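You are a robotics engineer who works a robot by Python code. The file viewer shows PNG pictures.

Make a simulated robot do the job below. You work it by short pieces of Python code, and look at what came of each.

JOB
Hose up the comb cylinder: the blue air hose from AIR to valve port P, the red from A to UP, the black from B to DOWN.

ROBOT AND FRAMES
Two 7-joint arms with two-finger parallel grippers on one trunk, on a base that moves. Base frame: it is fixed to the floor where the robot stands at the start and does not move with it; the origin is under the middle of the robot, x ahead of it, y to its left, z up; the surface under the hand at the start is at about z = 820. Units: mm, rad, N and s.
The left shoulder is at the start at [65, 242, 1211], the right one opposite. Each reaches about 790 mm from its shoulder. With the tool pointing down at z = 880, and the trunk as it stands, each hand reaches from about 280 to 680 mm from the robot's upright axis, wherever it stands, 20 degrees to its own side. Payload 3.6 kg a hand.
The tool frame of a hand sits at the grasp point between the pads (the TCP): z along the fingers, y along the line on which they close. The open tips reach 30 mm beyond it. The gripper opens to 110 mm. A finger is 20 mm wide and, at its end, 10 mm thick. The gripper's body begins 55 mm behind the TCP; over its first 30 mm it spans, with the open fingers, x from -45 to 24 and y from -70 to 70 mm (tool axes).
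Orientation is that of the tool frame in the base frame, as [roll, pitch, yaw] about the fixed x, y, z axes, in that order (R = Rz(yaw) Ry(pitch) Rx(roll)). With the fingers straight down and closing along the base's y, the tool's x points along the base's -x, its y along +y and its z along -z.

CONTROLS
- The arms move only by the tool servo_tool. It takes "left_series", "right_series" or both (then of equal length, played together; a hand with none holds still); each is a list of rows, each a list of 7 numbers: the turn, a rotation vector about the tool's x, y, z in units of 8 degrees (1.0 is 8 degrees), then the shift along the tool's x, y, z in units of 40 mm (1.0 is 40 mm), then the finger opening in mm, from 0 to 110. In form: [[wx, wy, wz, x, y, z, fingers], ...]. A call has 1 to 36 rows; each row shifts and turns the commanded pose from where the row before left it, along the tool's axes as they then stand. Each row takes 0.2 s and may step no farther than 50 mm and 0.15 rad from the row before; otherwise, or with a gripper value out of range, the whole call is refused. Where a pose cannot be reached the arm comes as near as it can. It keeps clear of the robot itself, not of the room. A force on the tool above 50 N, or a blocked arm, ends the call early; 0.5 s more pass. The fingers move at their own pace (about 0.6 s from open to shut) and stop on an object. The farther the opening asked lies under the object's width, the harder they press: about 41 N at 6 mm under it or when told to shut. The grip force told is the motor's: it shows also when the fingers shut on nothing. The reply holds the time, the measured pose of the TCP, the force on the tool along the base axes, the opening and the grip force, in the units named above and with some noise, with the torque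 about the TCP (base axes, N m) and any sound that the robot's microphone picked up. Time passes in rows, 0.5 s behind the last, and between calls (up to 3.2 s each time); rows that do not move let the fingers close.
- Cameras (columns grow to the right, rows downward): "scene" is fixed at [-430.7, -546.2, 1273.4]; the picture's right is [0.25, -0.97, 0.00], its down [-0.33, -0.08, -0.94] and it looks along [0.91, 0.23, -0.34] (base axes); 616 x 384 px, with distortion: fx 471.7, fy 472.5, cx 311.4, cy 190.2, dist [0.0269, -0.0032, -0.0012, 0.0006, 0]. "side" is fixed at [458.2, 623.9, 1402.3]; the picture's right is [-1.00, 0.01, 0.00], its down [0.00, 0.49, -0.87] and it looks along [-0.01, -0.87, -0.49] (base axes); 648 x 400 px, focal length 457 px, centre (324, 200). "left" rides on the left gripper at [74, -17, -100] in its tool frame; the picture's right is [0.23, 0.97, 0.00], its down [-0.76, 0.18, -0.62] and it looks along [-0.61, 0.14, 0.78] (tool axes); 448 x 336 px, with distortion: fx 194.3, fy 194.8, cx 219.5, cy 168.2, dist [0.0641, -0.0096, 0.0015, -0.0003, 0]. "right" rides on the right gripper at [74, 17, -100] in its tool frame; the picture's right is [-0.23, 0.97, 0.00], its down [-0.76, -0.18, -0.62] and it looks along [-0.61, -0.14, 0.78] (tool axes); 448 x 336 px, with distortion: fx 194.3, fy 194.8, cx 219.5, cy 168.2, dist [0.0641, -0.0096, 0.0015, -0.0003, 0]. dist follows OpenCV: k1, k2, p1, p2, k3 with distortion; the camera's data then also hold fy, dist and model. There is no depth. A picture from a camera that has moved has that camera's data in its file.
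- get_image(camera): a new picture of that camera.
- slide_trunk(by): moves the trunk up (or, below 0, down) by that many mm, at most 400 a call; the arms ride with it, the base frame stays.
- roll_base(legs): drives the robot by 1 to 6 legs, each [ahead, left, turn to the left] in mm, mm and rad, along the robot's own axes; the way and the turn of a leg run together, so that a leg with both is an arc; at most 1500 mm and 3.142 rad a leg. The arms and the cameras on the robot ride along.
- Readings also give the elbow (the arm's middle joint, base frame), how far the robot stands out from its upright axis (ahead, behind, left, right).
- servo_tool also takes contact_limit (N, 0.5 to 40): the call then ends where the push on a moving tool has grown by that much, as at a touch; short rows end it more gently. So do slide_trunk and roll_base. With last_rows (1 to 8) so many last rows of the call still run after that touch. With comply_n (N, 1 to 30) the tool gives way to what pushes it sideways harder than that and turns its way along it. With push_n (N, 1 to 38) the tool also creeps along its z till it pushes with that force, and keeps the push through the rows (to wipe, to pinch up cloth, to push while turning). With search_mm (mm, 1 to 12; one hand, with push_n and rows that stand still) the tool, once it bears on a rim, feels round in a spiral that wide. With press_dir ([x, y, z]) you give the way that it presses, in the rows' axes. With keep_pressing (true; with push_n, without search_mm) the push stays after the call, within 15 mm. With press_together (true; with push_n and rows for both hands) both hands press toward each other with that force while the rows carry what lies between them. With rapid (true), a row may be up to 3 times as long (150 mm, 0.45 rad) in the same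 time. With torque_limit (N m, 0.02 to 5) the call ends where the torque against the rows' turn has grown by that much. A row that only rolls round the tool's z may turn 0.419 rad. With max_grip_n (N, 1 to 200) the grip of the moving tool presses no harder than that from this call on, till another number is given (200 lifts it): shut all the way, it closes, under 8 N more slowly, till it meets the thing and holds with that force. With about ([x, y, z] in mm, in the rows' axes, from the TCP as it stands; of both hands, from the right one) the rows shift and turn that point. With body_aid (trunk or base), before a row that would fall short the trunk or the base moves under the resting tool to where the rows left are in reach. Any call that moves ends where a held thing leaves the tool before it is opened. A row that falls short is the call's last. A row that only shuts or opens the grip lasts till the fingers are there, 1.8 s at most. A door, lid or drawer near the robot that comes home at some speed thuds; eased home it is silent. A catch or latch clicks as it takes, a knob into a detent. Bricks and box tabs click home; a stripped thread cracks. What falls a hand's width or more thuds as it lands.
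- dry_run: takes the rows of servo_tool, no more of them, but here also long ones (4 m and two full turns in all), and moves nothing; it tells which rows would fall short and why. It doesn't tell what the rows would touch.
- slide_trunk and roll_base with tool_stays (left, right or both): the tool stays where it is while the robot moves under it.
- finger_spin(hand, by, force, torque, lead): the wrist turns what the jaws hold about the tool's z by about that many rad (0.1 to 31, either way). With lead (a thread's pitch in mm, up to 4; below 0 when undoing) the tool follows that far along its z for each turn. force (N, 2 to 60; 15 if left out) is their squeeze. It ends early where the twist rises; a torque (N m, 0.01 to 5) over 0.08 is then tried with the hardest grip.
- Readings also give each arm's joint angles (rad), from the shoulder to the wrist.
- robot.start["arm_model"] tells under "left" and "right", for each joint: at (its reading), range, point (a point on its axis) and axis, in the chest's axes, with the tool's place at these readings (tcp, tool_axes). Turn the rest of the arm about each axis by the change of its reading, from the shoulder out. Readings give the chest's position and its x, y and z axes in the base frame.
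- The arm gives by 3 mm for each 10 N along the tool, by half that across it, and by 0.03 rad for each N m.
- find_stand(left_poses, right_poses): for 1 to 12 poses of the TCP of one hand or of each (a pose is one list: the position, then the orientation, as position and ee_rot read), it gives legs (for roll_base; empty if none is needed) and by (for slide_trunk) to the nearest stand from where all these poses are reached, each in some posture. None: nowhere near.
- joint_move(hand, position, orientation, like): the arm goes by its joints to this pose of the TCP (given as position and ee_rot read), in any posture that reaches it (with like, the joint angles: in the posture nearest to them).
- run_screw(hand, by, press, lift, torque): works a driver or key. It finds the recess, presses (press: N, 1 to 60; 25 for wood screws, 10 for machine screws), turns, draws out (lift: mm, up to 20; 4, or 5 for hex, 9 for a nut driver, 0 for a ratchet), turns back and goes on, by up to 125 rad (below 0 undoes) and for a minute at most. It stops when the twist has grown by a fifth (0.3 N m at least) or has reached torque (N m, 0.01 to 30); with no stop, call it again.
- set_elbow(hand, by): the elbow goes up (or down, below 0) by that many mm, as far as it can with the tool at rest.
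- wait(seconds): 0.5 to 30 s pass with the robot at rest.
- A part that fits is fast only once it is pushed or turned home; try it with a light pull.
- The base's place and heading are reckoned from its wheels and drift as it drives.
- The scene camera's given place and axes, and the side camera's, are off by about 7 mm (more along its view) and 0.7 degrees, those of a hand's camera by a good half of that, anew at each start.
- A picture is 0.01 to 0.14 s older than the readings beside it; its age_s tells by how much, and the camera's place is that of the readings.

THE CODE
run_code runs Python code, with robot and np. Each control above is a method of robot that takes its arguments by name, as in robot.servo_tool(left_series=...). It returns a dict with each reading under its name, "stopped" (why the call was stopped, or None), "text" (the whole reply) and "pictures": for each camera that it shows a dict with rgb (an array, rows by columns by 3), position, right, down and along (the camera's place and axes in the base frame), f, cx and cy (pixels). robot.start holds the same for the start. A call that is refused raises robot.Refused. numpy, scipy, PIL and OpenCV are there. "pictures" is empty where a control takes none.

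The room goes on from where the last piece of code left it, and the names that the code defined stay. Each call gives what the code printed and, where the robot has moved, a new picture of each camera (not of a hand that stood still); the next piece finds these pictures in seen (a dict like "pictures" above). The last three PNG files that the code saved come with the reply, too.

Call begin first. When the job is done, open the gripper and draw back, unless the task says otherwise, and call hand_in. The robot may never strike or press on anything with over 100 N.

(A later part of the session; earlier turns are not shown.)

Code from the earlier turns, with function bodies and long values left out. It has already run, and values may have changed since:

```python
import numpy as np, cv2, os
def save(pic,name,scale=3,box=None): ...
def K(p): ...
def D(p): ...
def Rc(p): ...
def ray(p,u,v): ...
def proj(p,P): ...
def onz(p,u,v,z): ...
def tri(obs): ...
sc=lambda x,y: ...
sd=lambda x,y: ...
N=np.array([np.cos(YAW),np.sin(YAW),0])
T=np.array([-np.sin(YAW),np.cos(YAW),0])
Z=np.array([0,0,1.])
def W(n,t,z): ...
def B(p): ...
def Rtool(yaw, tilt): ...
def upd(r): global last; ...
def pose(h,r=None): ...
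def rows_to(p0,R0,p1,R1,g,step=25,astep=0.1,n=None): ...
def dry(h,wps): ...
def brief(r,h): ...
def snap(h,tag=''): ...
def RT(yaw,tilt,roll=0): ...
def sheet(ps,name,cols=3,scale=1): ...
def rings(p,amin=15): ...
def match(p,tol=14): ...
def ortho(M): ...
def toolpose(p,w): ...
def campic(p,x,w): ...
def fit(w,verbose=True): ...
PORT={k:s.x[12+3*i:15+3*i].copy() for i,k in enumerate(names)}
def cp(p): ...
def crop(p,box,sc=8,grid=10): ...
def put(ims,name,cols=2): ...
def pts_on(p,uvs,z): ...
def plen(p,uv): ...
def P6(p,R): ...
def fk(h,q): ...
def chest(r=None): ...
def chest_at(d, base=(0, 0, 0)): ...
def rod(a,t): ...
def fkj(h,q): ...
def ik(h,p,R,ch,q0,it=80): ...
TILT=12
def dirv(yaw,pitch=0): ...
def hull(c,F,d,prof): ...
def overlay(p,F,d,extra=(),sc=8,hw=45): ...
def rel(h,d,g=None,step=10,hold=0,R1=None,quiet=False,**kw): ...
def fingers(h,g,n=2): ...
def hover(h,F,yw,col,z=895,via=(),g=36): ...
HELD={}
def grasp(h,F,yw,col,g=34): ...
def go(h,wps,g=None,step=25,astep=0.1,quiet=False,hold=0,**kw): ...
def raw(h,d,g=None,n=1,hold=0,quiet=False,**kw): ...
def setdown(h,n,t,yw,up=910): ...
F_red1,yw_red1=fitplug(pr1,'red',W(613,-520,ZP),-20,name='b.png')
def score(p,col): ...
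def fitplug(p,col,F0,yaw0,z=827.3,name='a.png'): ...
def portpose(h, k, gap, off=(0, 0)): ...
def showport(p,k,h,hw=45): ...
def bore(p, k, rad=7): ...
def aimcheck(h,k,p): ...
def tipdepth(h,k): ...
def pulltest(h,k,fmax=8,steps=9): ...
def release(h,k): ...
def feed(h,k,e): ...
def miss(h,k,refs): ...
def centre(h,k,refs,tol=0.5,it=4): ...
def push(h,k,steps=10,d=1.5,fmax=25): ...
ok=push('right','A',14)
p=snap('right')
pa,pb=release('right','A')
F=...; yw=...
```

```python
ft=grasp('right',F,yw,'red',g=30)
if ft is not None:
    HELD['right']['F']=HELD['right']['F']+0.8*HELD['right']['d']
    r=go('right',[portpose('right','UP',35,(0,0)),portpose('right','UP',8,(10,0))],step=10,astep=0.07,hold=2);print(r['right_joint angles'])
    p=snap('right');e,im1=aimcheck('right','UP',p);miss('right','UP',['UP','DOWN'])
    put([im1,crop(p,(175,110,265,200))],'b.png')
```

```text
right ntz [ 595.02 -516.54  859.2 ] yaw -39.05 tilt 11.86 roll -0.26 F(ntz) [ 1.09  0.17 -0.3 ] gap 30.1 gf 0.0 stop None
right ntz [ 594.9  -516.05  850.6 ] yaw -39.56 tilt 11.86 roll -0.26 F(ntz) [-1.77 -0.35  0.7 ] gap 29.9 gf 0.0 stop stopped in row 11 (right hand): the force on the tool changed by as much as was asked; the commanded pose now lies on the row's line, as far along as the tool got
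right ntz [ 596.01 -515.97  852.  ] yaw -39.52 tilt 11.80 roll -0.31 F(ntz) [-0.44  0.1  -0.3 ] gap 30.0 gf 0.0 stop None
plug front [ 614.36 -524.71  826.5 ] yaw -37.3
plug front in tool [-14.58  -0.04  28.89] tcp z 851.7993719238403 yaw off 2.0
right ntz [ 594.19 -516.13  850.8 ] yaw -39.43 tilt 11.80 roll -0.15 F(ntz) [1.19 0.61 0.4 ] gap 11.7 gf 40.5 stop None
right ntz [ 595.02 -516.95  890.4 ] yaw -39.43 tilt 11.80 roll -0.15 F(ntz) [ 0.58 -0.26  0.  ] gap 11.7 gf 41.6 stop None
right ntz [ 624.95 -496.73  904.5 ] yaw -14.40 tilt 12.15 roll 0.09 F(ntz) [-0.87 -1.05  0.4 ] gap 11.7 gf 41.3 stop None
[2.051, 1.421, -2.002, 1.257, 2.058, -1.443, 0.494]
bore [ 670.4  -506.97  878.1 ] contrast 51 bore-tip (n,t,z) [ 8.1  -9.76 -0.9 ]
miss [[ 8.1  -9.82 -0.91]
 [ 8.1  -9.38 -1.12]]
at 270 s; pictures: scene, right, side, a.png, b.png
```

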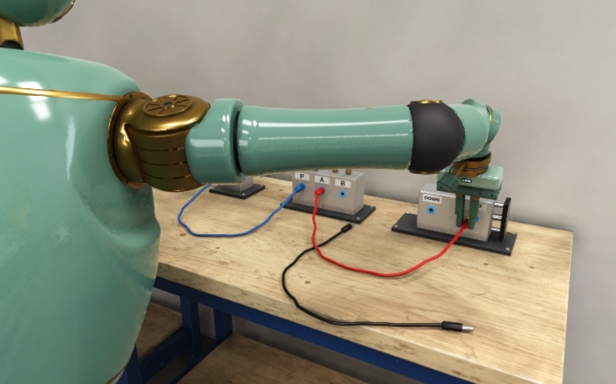

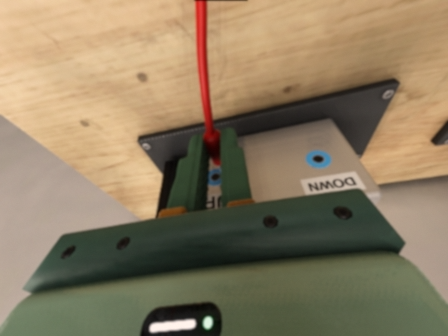

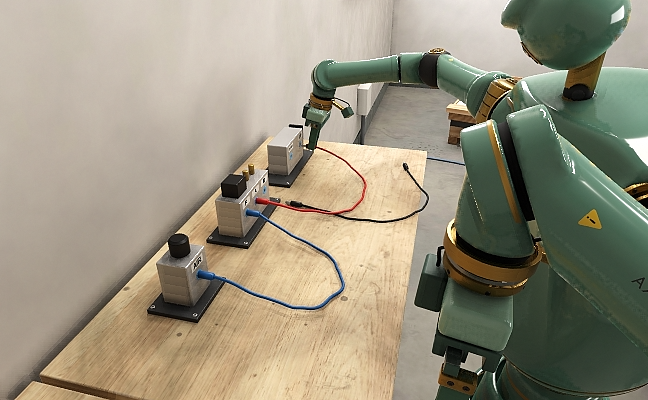

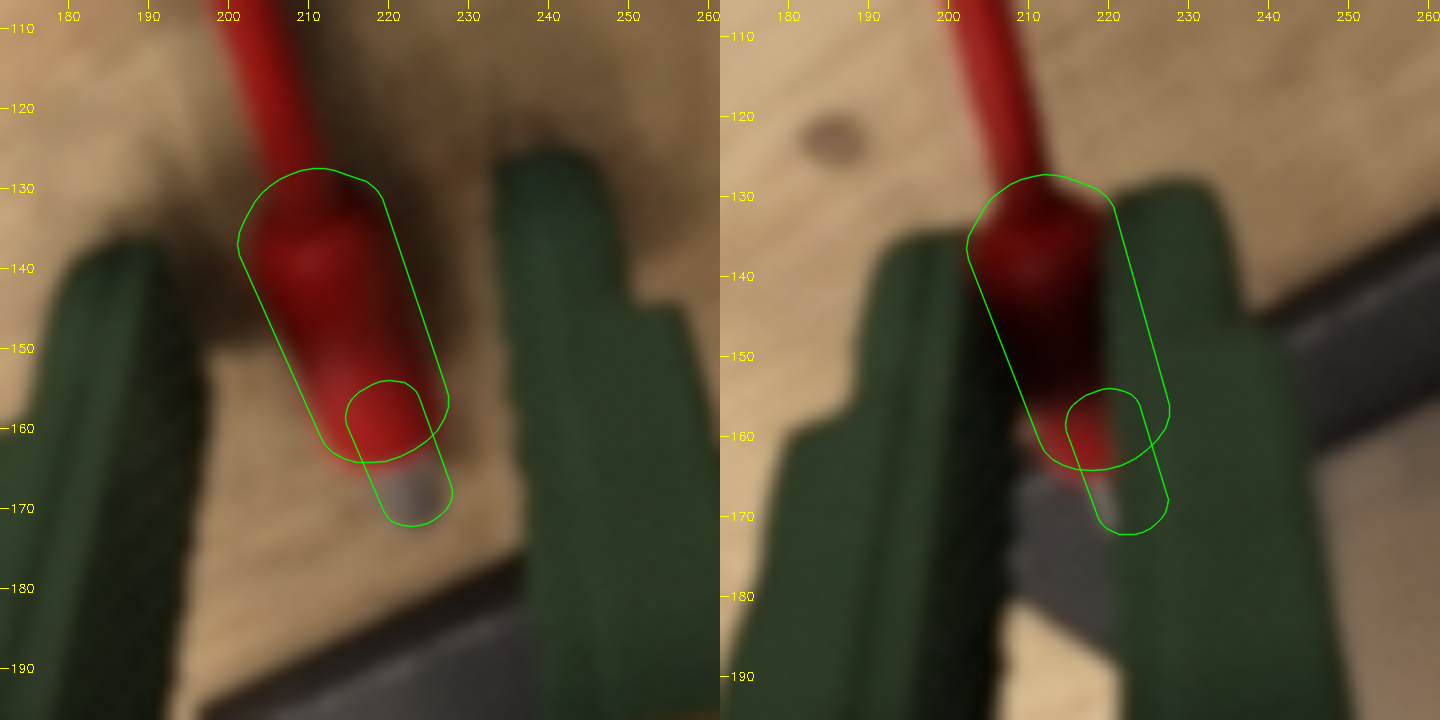

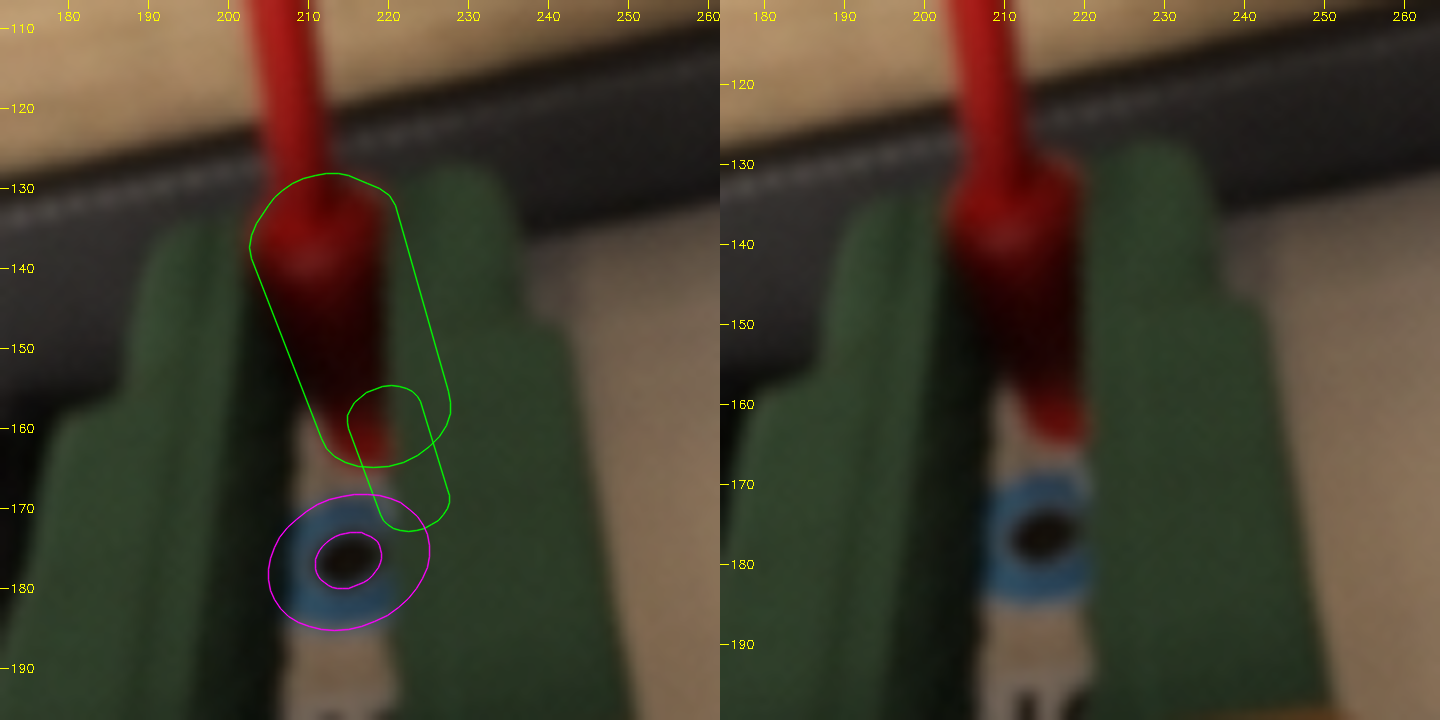

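```python
def centre(h,k,refs,tol=0.6,it=4,bias=(0,0)):
    for i in range(it):
        e,p=miss(h,k,refs);e=e+np.r_[0,bias]
        if np.hypot(e[1],e[2])<tol or i==it-1: break
        raw(h,(T*e[1]+Z*e[2])*0.7,n=1,hold=1,quiet=True)
    return e
raw('right',T*-9.3+Z*-0.7+N*4,n=3,hold=1,quiet=True)
e=centre('right','UP',['DOWN'],bias=(-0.4,0.2))
r=raw('right',N*13,n=13,contact_limit=6);print(tipdepth('right','UP'))
e,p=miss('right','UP',['DOWN'])
put([crop(p,(175,110,265,200))],'a.png',1)
```

```text
miss [[ 4.28 -0.56 -0.18]]
miss [[ 4.13  0.68 -0.51]]
right ntz [ 637.27 -507.    904.5 ] yaw -14.14 tilt 12.15 roll -0.03 F(ntz) [ 0.56 -0.17  1.1 ] gap 11.7 gf 41.3 stop stopped in row 11 (right hand): the force on the tool changed by as much as was asked; the commanded pose now lies on the row's line, as far along as the tool got
[ 4.01 -0.1   0.43]
miss [[-4.23  0.75 -2.45]]
at 274 s; pictures: scene, right, side, a.png
```

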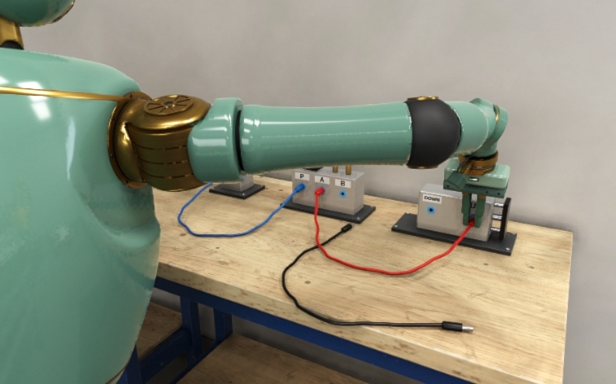

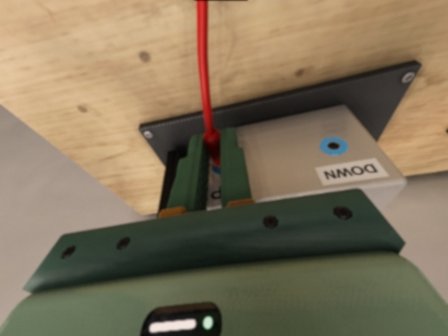

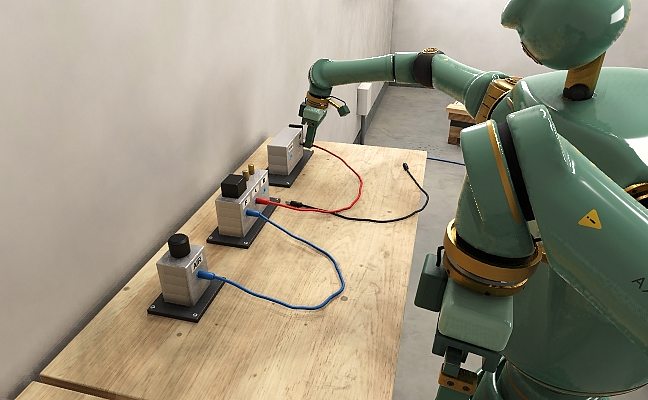

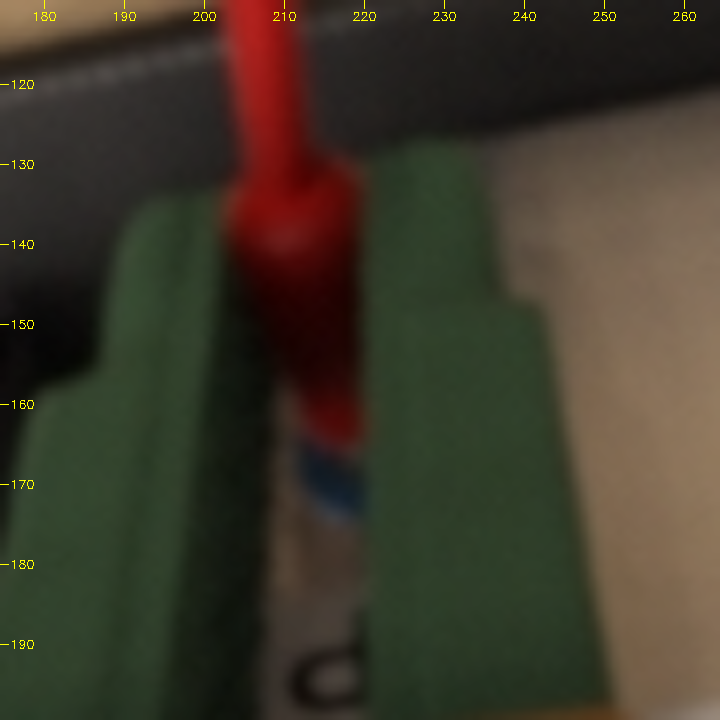

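```python
ok=push('right','UP',14)
if ok:
    push('right','UP',3,1.5,16)
    f=pulltest('right','UP')
p=snap('right');put([crop(p,(175,110,265,200))],'a.png',1)
```

```text
0 tip [ 4.01 -0.19  0.5 ] F [0.27 0.17 0.6 ] gap 11.7 []
1 tip [ 4.37 -0.21  0.48] F [-3.64  1.34  1.5 ] gap 11.7 []
2 tip [5.02 1.36 1.18] F [-3.62  1.66  0.8 ] gap 11.7 []
3 tip [ 6.34 -0.71  0.88] F [-6.39  1.57  3.7 ] gap 11.7 []
4 tip [ 7.88 -0.53  1.74] F [-9.1  1.7  2.3] gap 11.7 []
5 tip [ 8.34 -0.46  1.76] F [-9.88  2.74  2.7 ] gap 11.7 []
6 tip [ 7.68 -0.02  0.78] F [-13.18   3.14   1.5 ] gap 11.7 []
7 tip [10.49  1.29  0.59] F [-11.75   2.37   3.1 ] gap 11.7 []
8 tip [10.68  1.25  0.65] F [-11.63   3.12   1.4 ] gap 11.7 []
9 tip [12.91  0.53  1.08] F [-13.13   2.95   1.  ] gap 11.7 ['heard: snap']
0 tip [12.86  0.56  1.1 ] F [-16.94   3.32   0.6 ] gap 11.7 []
pull 0 tip [12.89  0.55  1.08] F [-12.19   3.29   1.7 ] []
pull 1 tip [12.87  0.52  1.19] F [-10.3    3.57   1.9 ] []
pull 2 tip [12.97  0.42  1.14] F [-6.78  2.71  0.9 ] []
pull 3 tip [12.91  0.4   1.26] F [-1.07 -0.27  0.2 ] []
pull 4 tip [12.96  0.4   1.23] F [2.35 0.08 2.2 ] []
pull 5 tip [12.91  0.54  1.24] F [ 5.29 -0.1   1.5 ] []
pull 6 tip [13.18 -0.21  0.79] F [8.29 1.08 1.5 ] []
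at 287 s; pictures: scene, right, side, a.png
```

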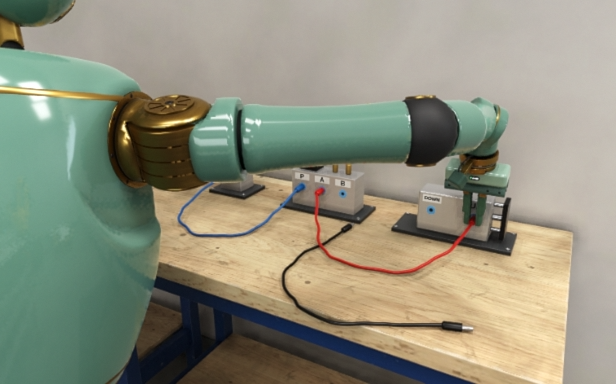

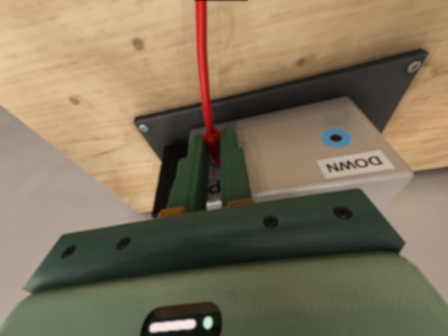

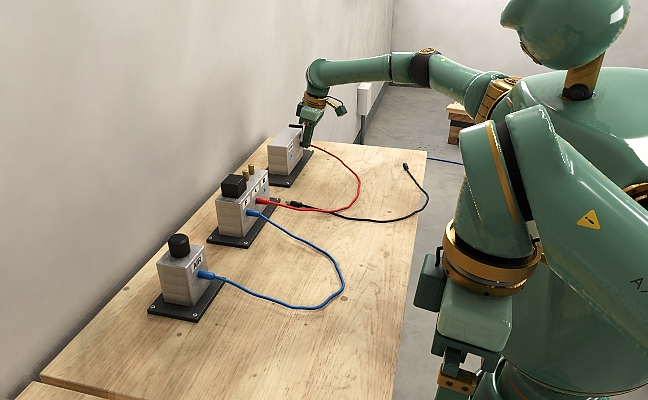

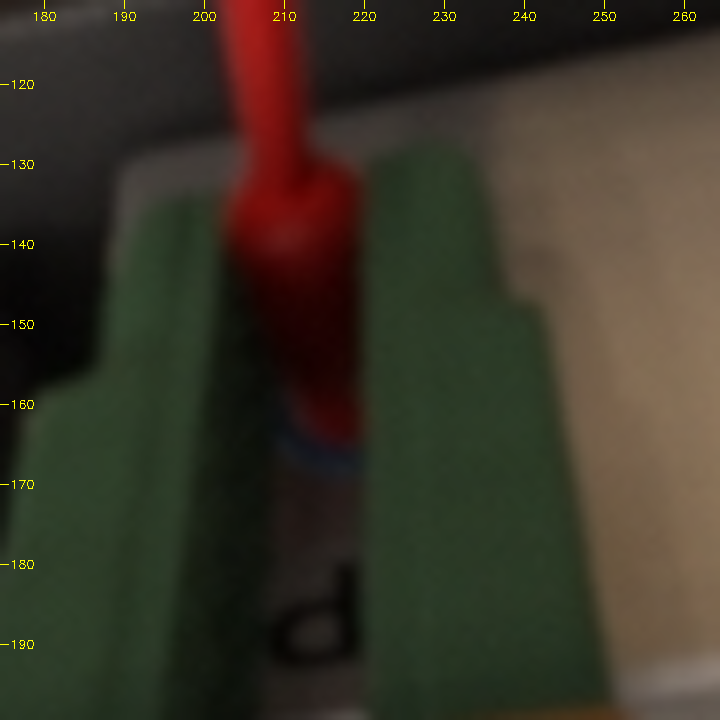

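```python
push('right','UP',11,1.5,20)
raw('right',-N*6,n=3,hold=2)
pa,pb=release('right','UP')
put([crop(pa,(175,110,265,200)),crop(pb,(175,80,265,170))],'b.png')
```

```text
0 tip [13.18 -0.21  0.79] F [ 5.99 -0.43  0.4 ] gap 11.7 []
1 tip [13.13 -0.07  0.63] F [1.94 0.49 1.3 ] gap 11.7 []
2 tip [13.2  -0.14  0.66] F [-2.92  2.97  1.3 ] gap 11.7 []
3 tip [13.2  -0.19  0.71] F [-5.88  2.01  2.1 ] gap 11.7 []
4 tip [13.22 -0.26  0.66] F [-9.52  3.35  0.4 ] gap 11.7 []
5 tip [12.48  0.8   1.01] F [-13.58   5.1    1.4 ] gap 11.7 []
6 tip [12.45  0.8   1.08] F [-15.64   4.27   1.5 ] gap 11.7 []
7 tip [12.47  0.81  1.07] F [-19.99   6.77   0.5 ] gap 11.7 []
right ntz [ 645.86 -506.26  905.4 ] yaw -14.12 tilt 11.80 roll 0.03 F(ntz) [-5.98  2.4   3.  ] gap 11.7 gf 41.0 stop None
right ntz [ 645.83 -506.16  905.2 ] yaw -14.02 tilt 12.09 roll -0.03 F(ntz) [-1.51  1.47  0.5 ] gap 11.7 gf 40.7 stop None
right ntz [ 646.56 -507.01  905.8 ] yaw -14.02 tilt 12.09 roll -0.03 F(ntz) [ 0.1 -0.8 -0.4] gap 31.9 gf 0.0 stop None
right ntz [ 635.43 -507.47  949.2 ] yaw -14.02 tilt 12.09 roll -0.03 F(ntz) [-0.02 -0.73 -0.3 ] gap 31.9 gf 0.2 stop None
at 297 s; pictures: scene, right, side, b.png
```

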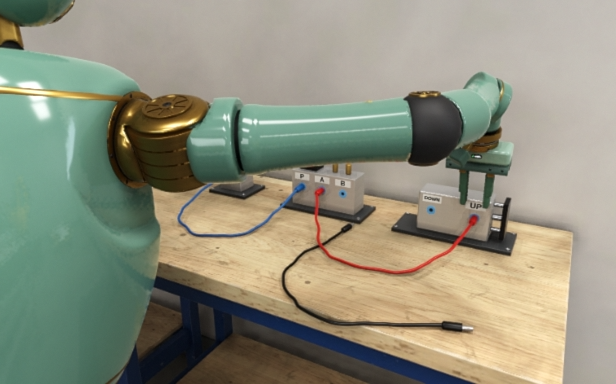

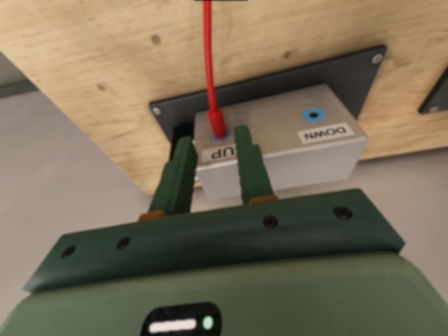

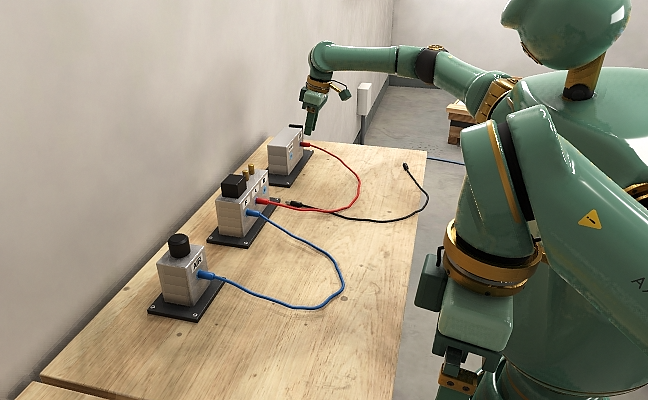

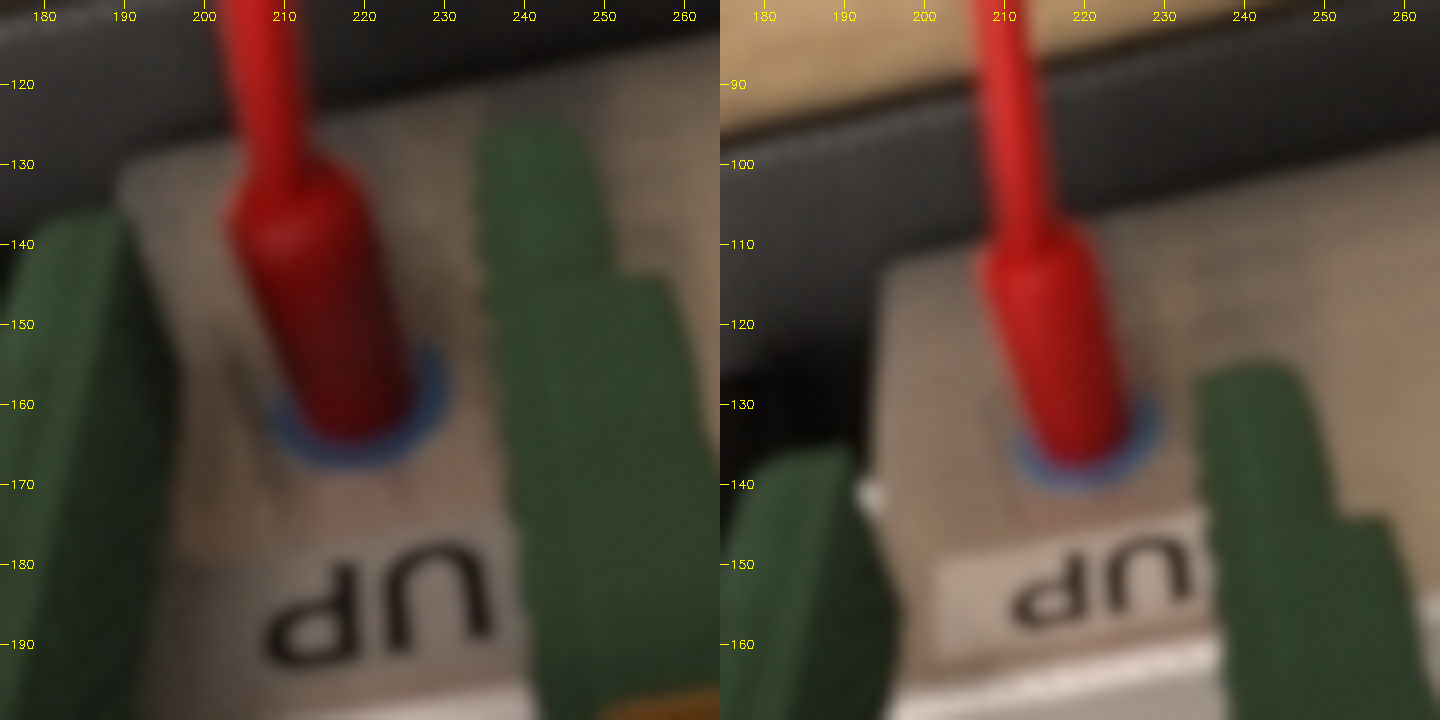

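```python
F,yw=hover('right',W(616,-247,827.3),-22,'black',z=900,g=32,via=[(W(590,-480,980),RT(-14.3,TILT)),(W(590,-260,970),RT(-20,TILT))])
```

```text
right ntz [ 594.52 -243.71  900.7 ] yaw -22.10 tilt 11.80 roll 0.26 F(ntz) [-0.46 -0.22  0.3 ] gap 31.9 gf 0.0 stop None
[2.009, 1.168, -1.979, 1.847, 1.854, -1.491, 1.522] [239.4, -518.5, 1148.0]
plug front [ 616.24 -248.22  827.3 ] yaw -22.6
at 300 s; pictures: scene, right, side, a.png
```

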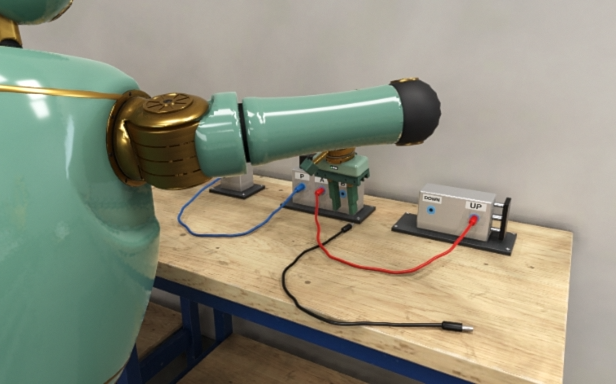

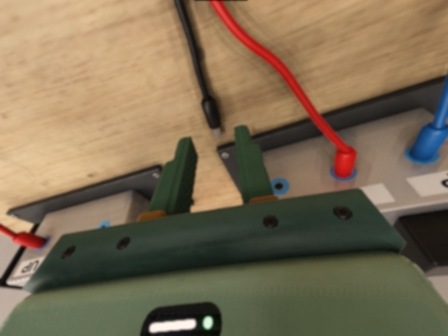

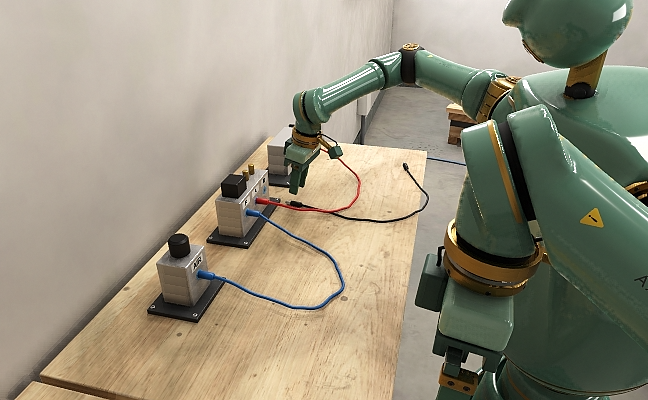

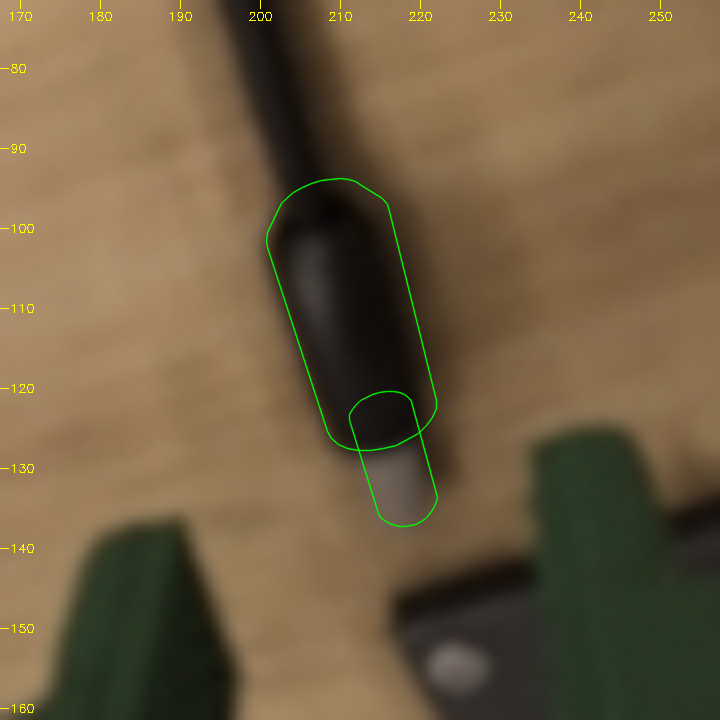

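```python
ft=grasp('right',F,yw,'black',g=30)
if ft is not None:
    HELD['right']['F']=HELD['right']['F']+0.5*HELD['right']['d']
    r=go('right',[portpose('right','B',14,(-22,0)),portpose('right','B',8,(9,0))],step=8,astep=0.07,hold=2);print(r['right_joint angles'])
    p=snap('right');e,im1=aimcheck('right','B',p)
    put([im1,crop(p,(175,110,265,200))],'b.png')
```

```text
right ntz [ 595.13 -245.72  860.8 ] yaw -22.81 tilt 11.97 roll -0.15 F(ntz) [0.99 0.56 0.5 ] gap 29.6 gf 0.1 stop None
right ntz [ 595.25 -244.55  851.5 ] yaw -22.79 tilt 11.97 roll -0.03 F(ntz) [1.19 0.2  2.1 ] gap 29.6 gf 0.5 stop stopped in row 12 (right hand): the force on the tool changed by as much as was asked; the commanded pose now lies on the row's line, as far along as the tool got
right ntz [ 595.01 -244.82  851.9 ] yaw -22.81 tilt 11.97 roll -0.15 F(ntz) [-0.25  0.97 -0.5 ] gap 29.6 gf 0.0 stop None
plug front [ 615.67 -248.64  826.88] yaw -20.1
plug front in tool [-14.74  -0.05  28.98] tcp z 852.1778948765311 yaw off 2.5
right ntz [ 595.8  -244.31  852.8 ] yaw -22.81 tilt 11.97 roll -0.15 F(ntz) [0.41 0.41 0.8 ] gap 11.8 gf 41.4 stop None
right ntz [ 596.15 -245.25  892.5 ] yaw -22.81 tilt 11.86 roll -0.15 F(ntz) [-0.12 -0.75 -0.8 ] gap 11.8 gf 40.8 stop None
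right ntz [ 624.81 -197.39  904.6 ] yaw -14.31 tilt 12.49 roll 0.20 F(ntz) [ 1.07 -0.14 -0.1 ] gap 11.8 gf 40.7 stop None
[1.955, 1.028, -1.887, 1.737, 1.883, -1.499, 1.421]
bore [ 671.08 -205.92  879.52] contrast 46 bore-tip (n,t,z) [ 7.66 -8.91  0.1 ]
at 310 s; pictures: scene, right, side, a.png, b.png
```

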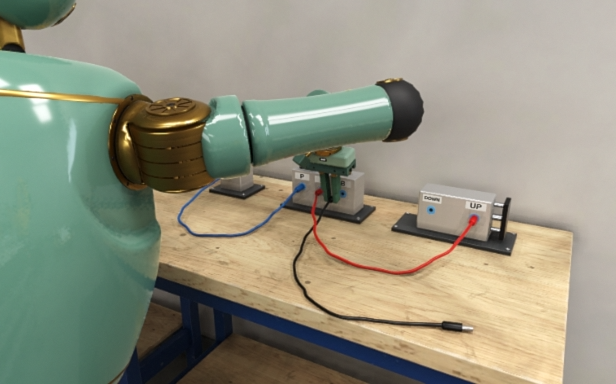

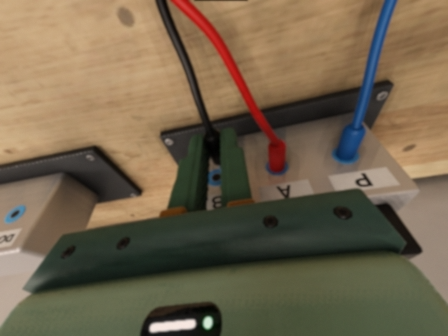

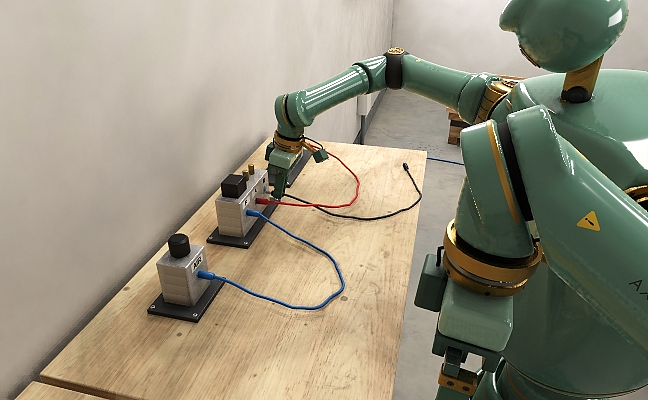

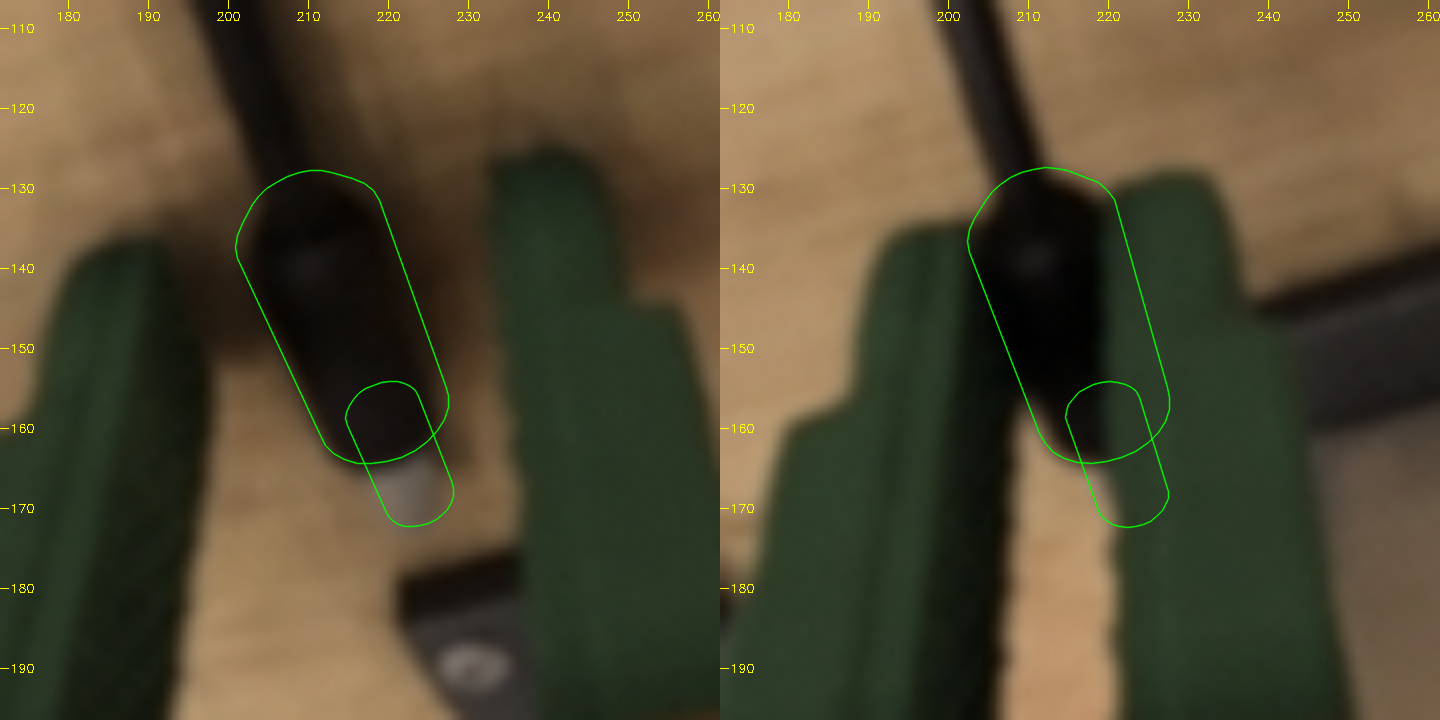

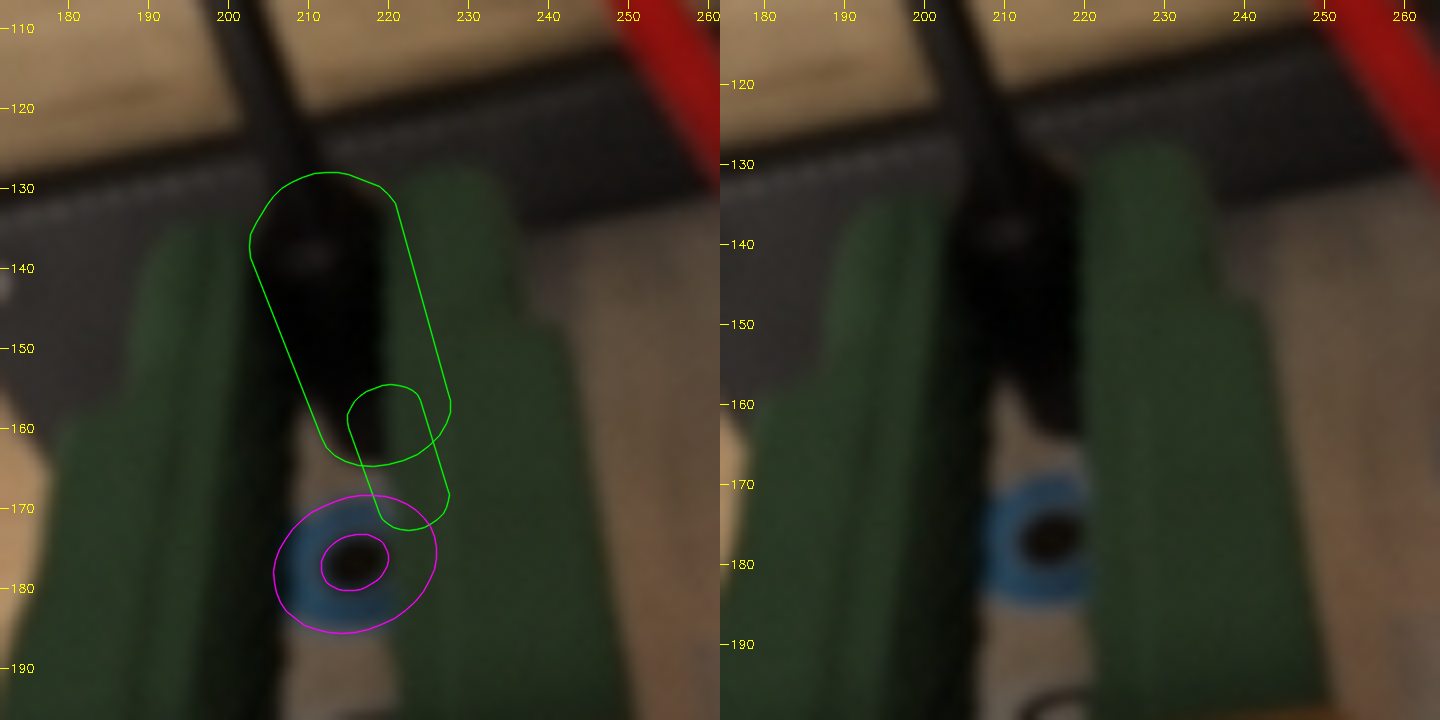

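```python
from scipy.ndimage import map_coordinates as mc
def patch(p,C,ht=22,hz=10,res=0.25):
    c=cp(p);a=np.arange(-ht,ht+.01,res);b=np.arange(-hz,hz+.01,res);A_,B_=np.meshgrid(a,b)
    uv=proj(c,C+A_.reshape(-1,1)*T+B_.reshape(-1,1)*Z)
    return mc(p['rgb'].astype(float).mean(2),[uv[:,1],uv[:,0]],order=3).reshape(A_.shape).astype(np.float32)
def setref(p,k,C,ht=14,hz=8):
    global REF
    REF=dict(X=bore(p,k)[0],C=C,ht=ht,hz=hz,tp=patch(p,C,ht,hz))
def miss2(h):
    p=snap(h);big=patch(p,REF['C'],REF['ht']+5,REF['hz']+5);m=cv2.matchTemplate(big,REF['tp'],cv2.TM_CCOEFF_NORMED)
    j,i=np.unravel_index(m.argmax(),m.shape);X=REF['X']+T*(i*.25-5)+Z*(j*.25-5)
    q,R=toolpose(p,0.5);e=B(X-(q+R@(HELD[h]['F']+16*HELD[h]['d'])));print('miss',e,'match %.2f'%m.max());return e,p,m.max()
def centre2(h,tol=0.6,it=4):
    for i in range(it):
        e,p,m=miss2(h)
        if np.hypot(e[1],e[2])<tol or i==it-1 or m<0.7: break
        raw(h,(T*e[1]+Z*e[2])*0.7,n=1,hold=1,quiet=True)
    return e
setref(p,'B',PORT['A']+Z*24,12,8)
raw('right',T*-8.0+N*3.5,n=3,hold=1,quiet=True)
e=centre2('right')
r=raw('right',N*13,n=13,contact_limit=6);print(tipdepth('right','B'))
e,p,m=miss2('right')
put([crop(p,(175,110,265,200)),np.dstack([cv2.resize(REF['tp'],None,fx=4,fy=4).astype(np.uint8)]*3)],'a.png',2)
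```

```text
miss [ 4.73 -1.56 -0.45] match 0.95
miss [4.88 0.05 0.34] match 0.96
right ntz [ 638.05 -206.4   904.8 ] yaw -14.37 tilt 12.38 roll 0.20 F(ntz) [ 0.44 -1.33  1.  ] gap 11.8 gf 41.2 stop stopped in row 12 (right hand): the force on the tool changed by as much as was asked; the commanded pose now lies on the row's line, as far along as the tool got
[4.08 0.12 0.24]
miss [-5.73 -0.4  -0.81] match 0.97
at 314 s; pictures: scene, right, side, a.png
```

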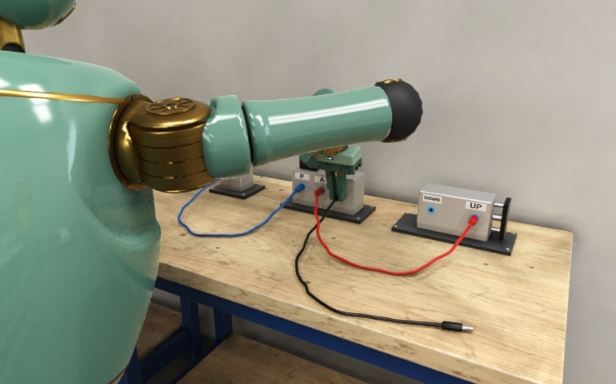

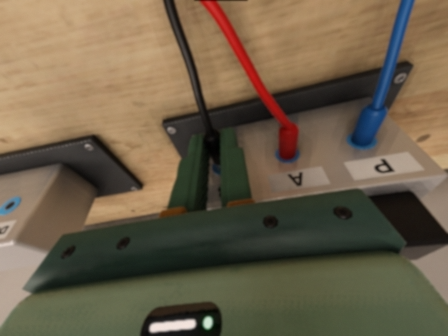

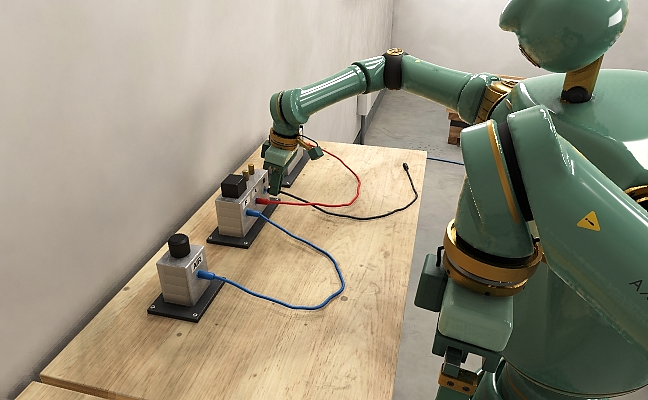

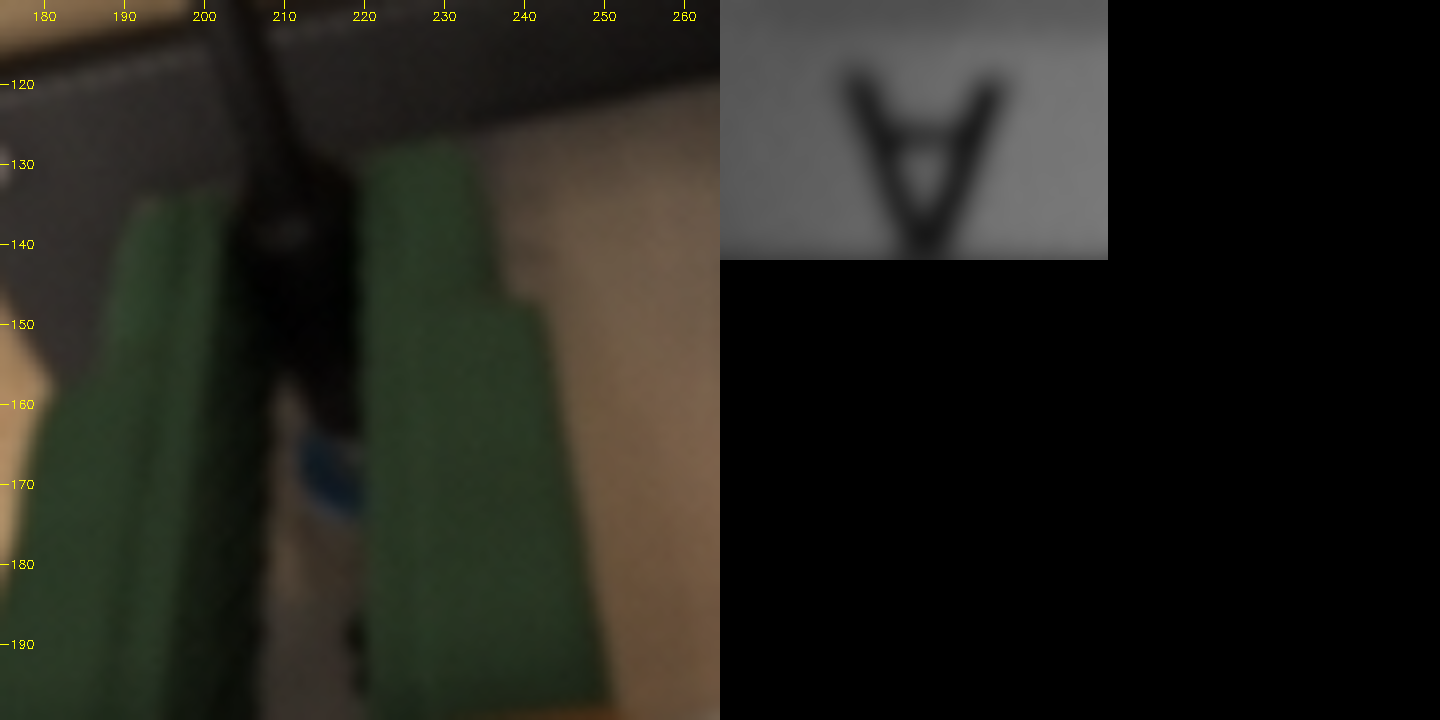

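```python
ok=push('right','B',14)
if ok:
    push('right','B',3,1.5,17)
    f=pulltest('right','B')
p=snap('right');put([crop(p,(175,110,265,200))],'a.png',1)
```

```text
0 tip [4.12 0.11 0.16] F [-0.24 -0.27  0.4 ] gap 11.8 []
1 tip [4.44 0.12 0.26] F [-4.42  0.32  1.3 ] gap 11.8 []
2 tip [ 6.82 -1.66  0.69] F [-3.54  0.54  1.4 ] gap 11.8 []
3 tip [7.44 0.23 1.62] F [-5.53  0.24  1.3 ] gap 11.8 []
4 tip [ 8.25 -0.49  1.42] F [-8.22 -0.13  3.4 ] gap 11.8 []
5 tip [ 8.49 -0.51  1.51] F [-9.78  0.29  0.6 ] gap 11.8 []
6 tip [10.08  0.02  1.06] F [-13.41  -0.01   2.3 ] gap 11.8 []
7 tip [ 9.96 -1.18  1.16] F [-15.95  -1.8    4.2 ] gap 11.8 []
8 tip [13.7  -0.66  0.73] F [-11.84  -0.13   1.5 ] gap 11.8 ['heard: snap']
0 tip [14.26 -1.43  1.36] F [-14.33  -0.87   1.5 ] gap 11.8 []
1 tip [14.33 -1.4   1.32] F [-17.26  -1.1    1.7 ] gap 11.8 []
pull 0 tip [14.33 -1.4   1.32] F [-14.14  -0.4    1.8 ] []
pull 1 tip [14.28 -1.33  1.33] F [-10.82  -0.07   1.4 ] []
pull 2 tip [14.31 -1.35  1.32] F [-4.58  0.17  1.  ] []
pull 3 tip [14.34 -1.38  1.4 ] F [-1.07  0.14  0.9 ] []
pull 4 tip [14.29 -1.41  1.38] F [1.5 1.  0.4] []
pull 5 tip [14.29 -0.03 -0.44] F [7.02 2.   1.1 ] []
pull 6 tip [14.17 -0.15 -0.53] F [10.4  0.9  0.5] []
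at 327 s; pictures: scene, right, side, a.png
```

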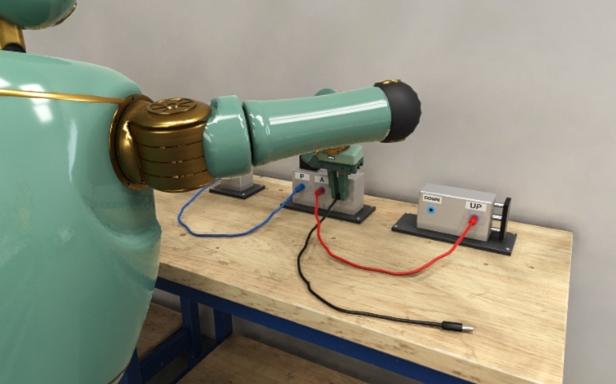

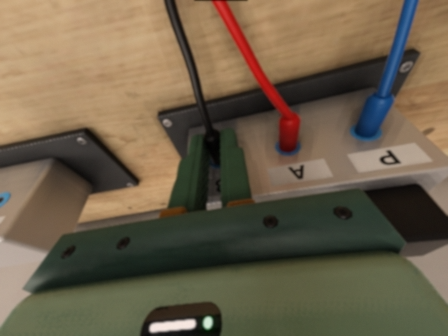

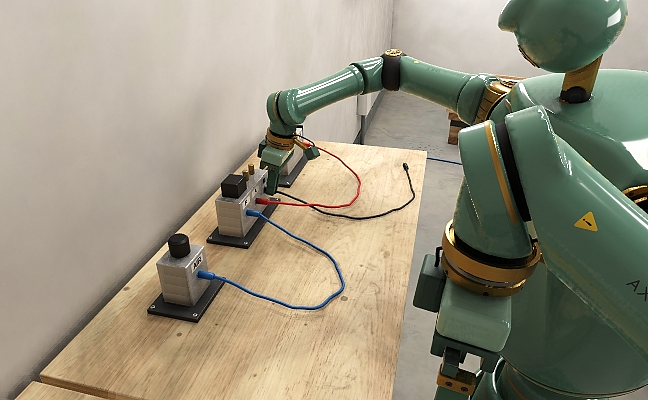

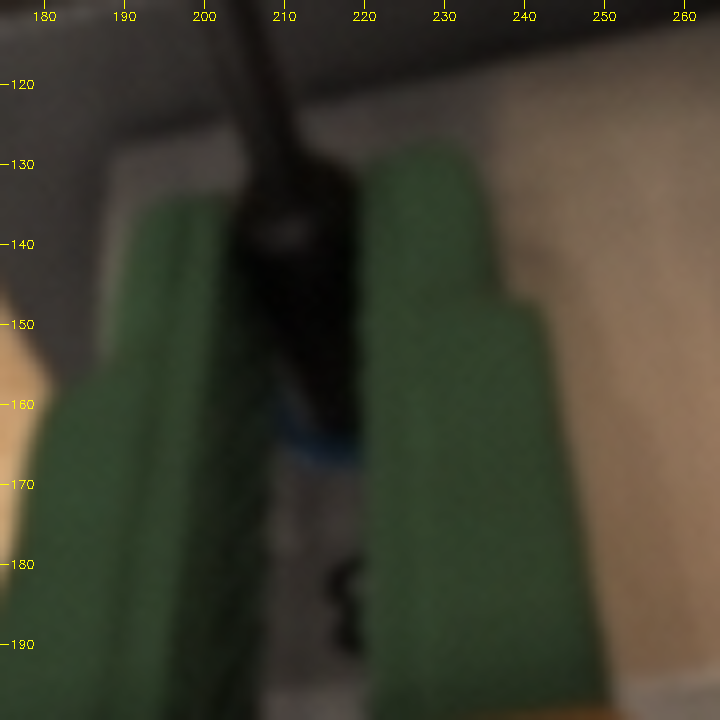

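```python
pa,pb=release('right','B')
put([crop(pa,(175,110,265,200)),crop(pb,(175,80,265,170))],'b.png')
wps=[(W(580,-260,990),RT(-20,TILT)),(W(440,-470,980),RT(-70,TILT)),(W(355,-515,920),RT(-97,TILT))]
dry('right',wps+[(W(355,-530,852),RT(-97,TILT))])
r=go('right',wps,g=32,hold=2);print(r['right_joint angles'],r['right_elbow'])
p=snap('right');put([crop(p,(160,40,280,200),6)],'a.png',1)
```

```text
right ntz [ 648.12 -206.62  904.  ] yaw -14.29 tilt 12.49 roll 0.31 F(ntz) [1.43 0.06 2.3 ] gap 11.8 gf 41.2 stop None
right ntz [ 647.77 -206.09  904.  ] yaw -14.33 tilt 12.26 roll 0.15 F(ntz) [-0.12  0.48  1.3 ] gap 31.6 gf 0.0 stop None
right ntz [ 636.16 -205.85  949.9 ] yaw -14.33 tilt 12.32 roll 0.15 F(ntz) [-0.34  0.12 -0.2 ] gap 31.6 gf 0.0 stop None
15 every row is in reach
right ntz [ 355.29 -515.72  919.8 ] yaw -96.99 tilt 11.86 roll -0.31 F(ntz) [ 0.61 -0.77 -0.3 ] gap 31.6 gf 0.0 stop None
[2.218, 2.243, -1.808, 2.171, 2.037, -2.299, 2.419] [-56.7, -505.7, 1040.5]
at 334 s; pictures: scene, right, side, b.png, a.png
```

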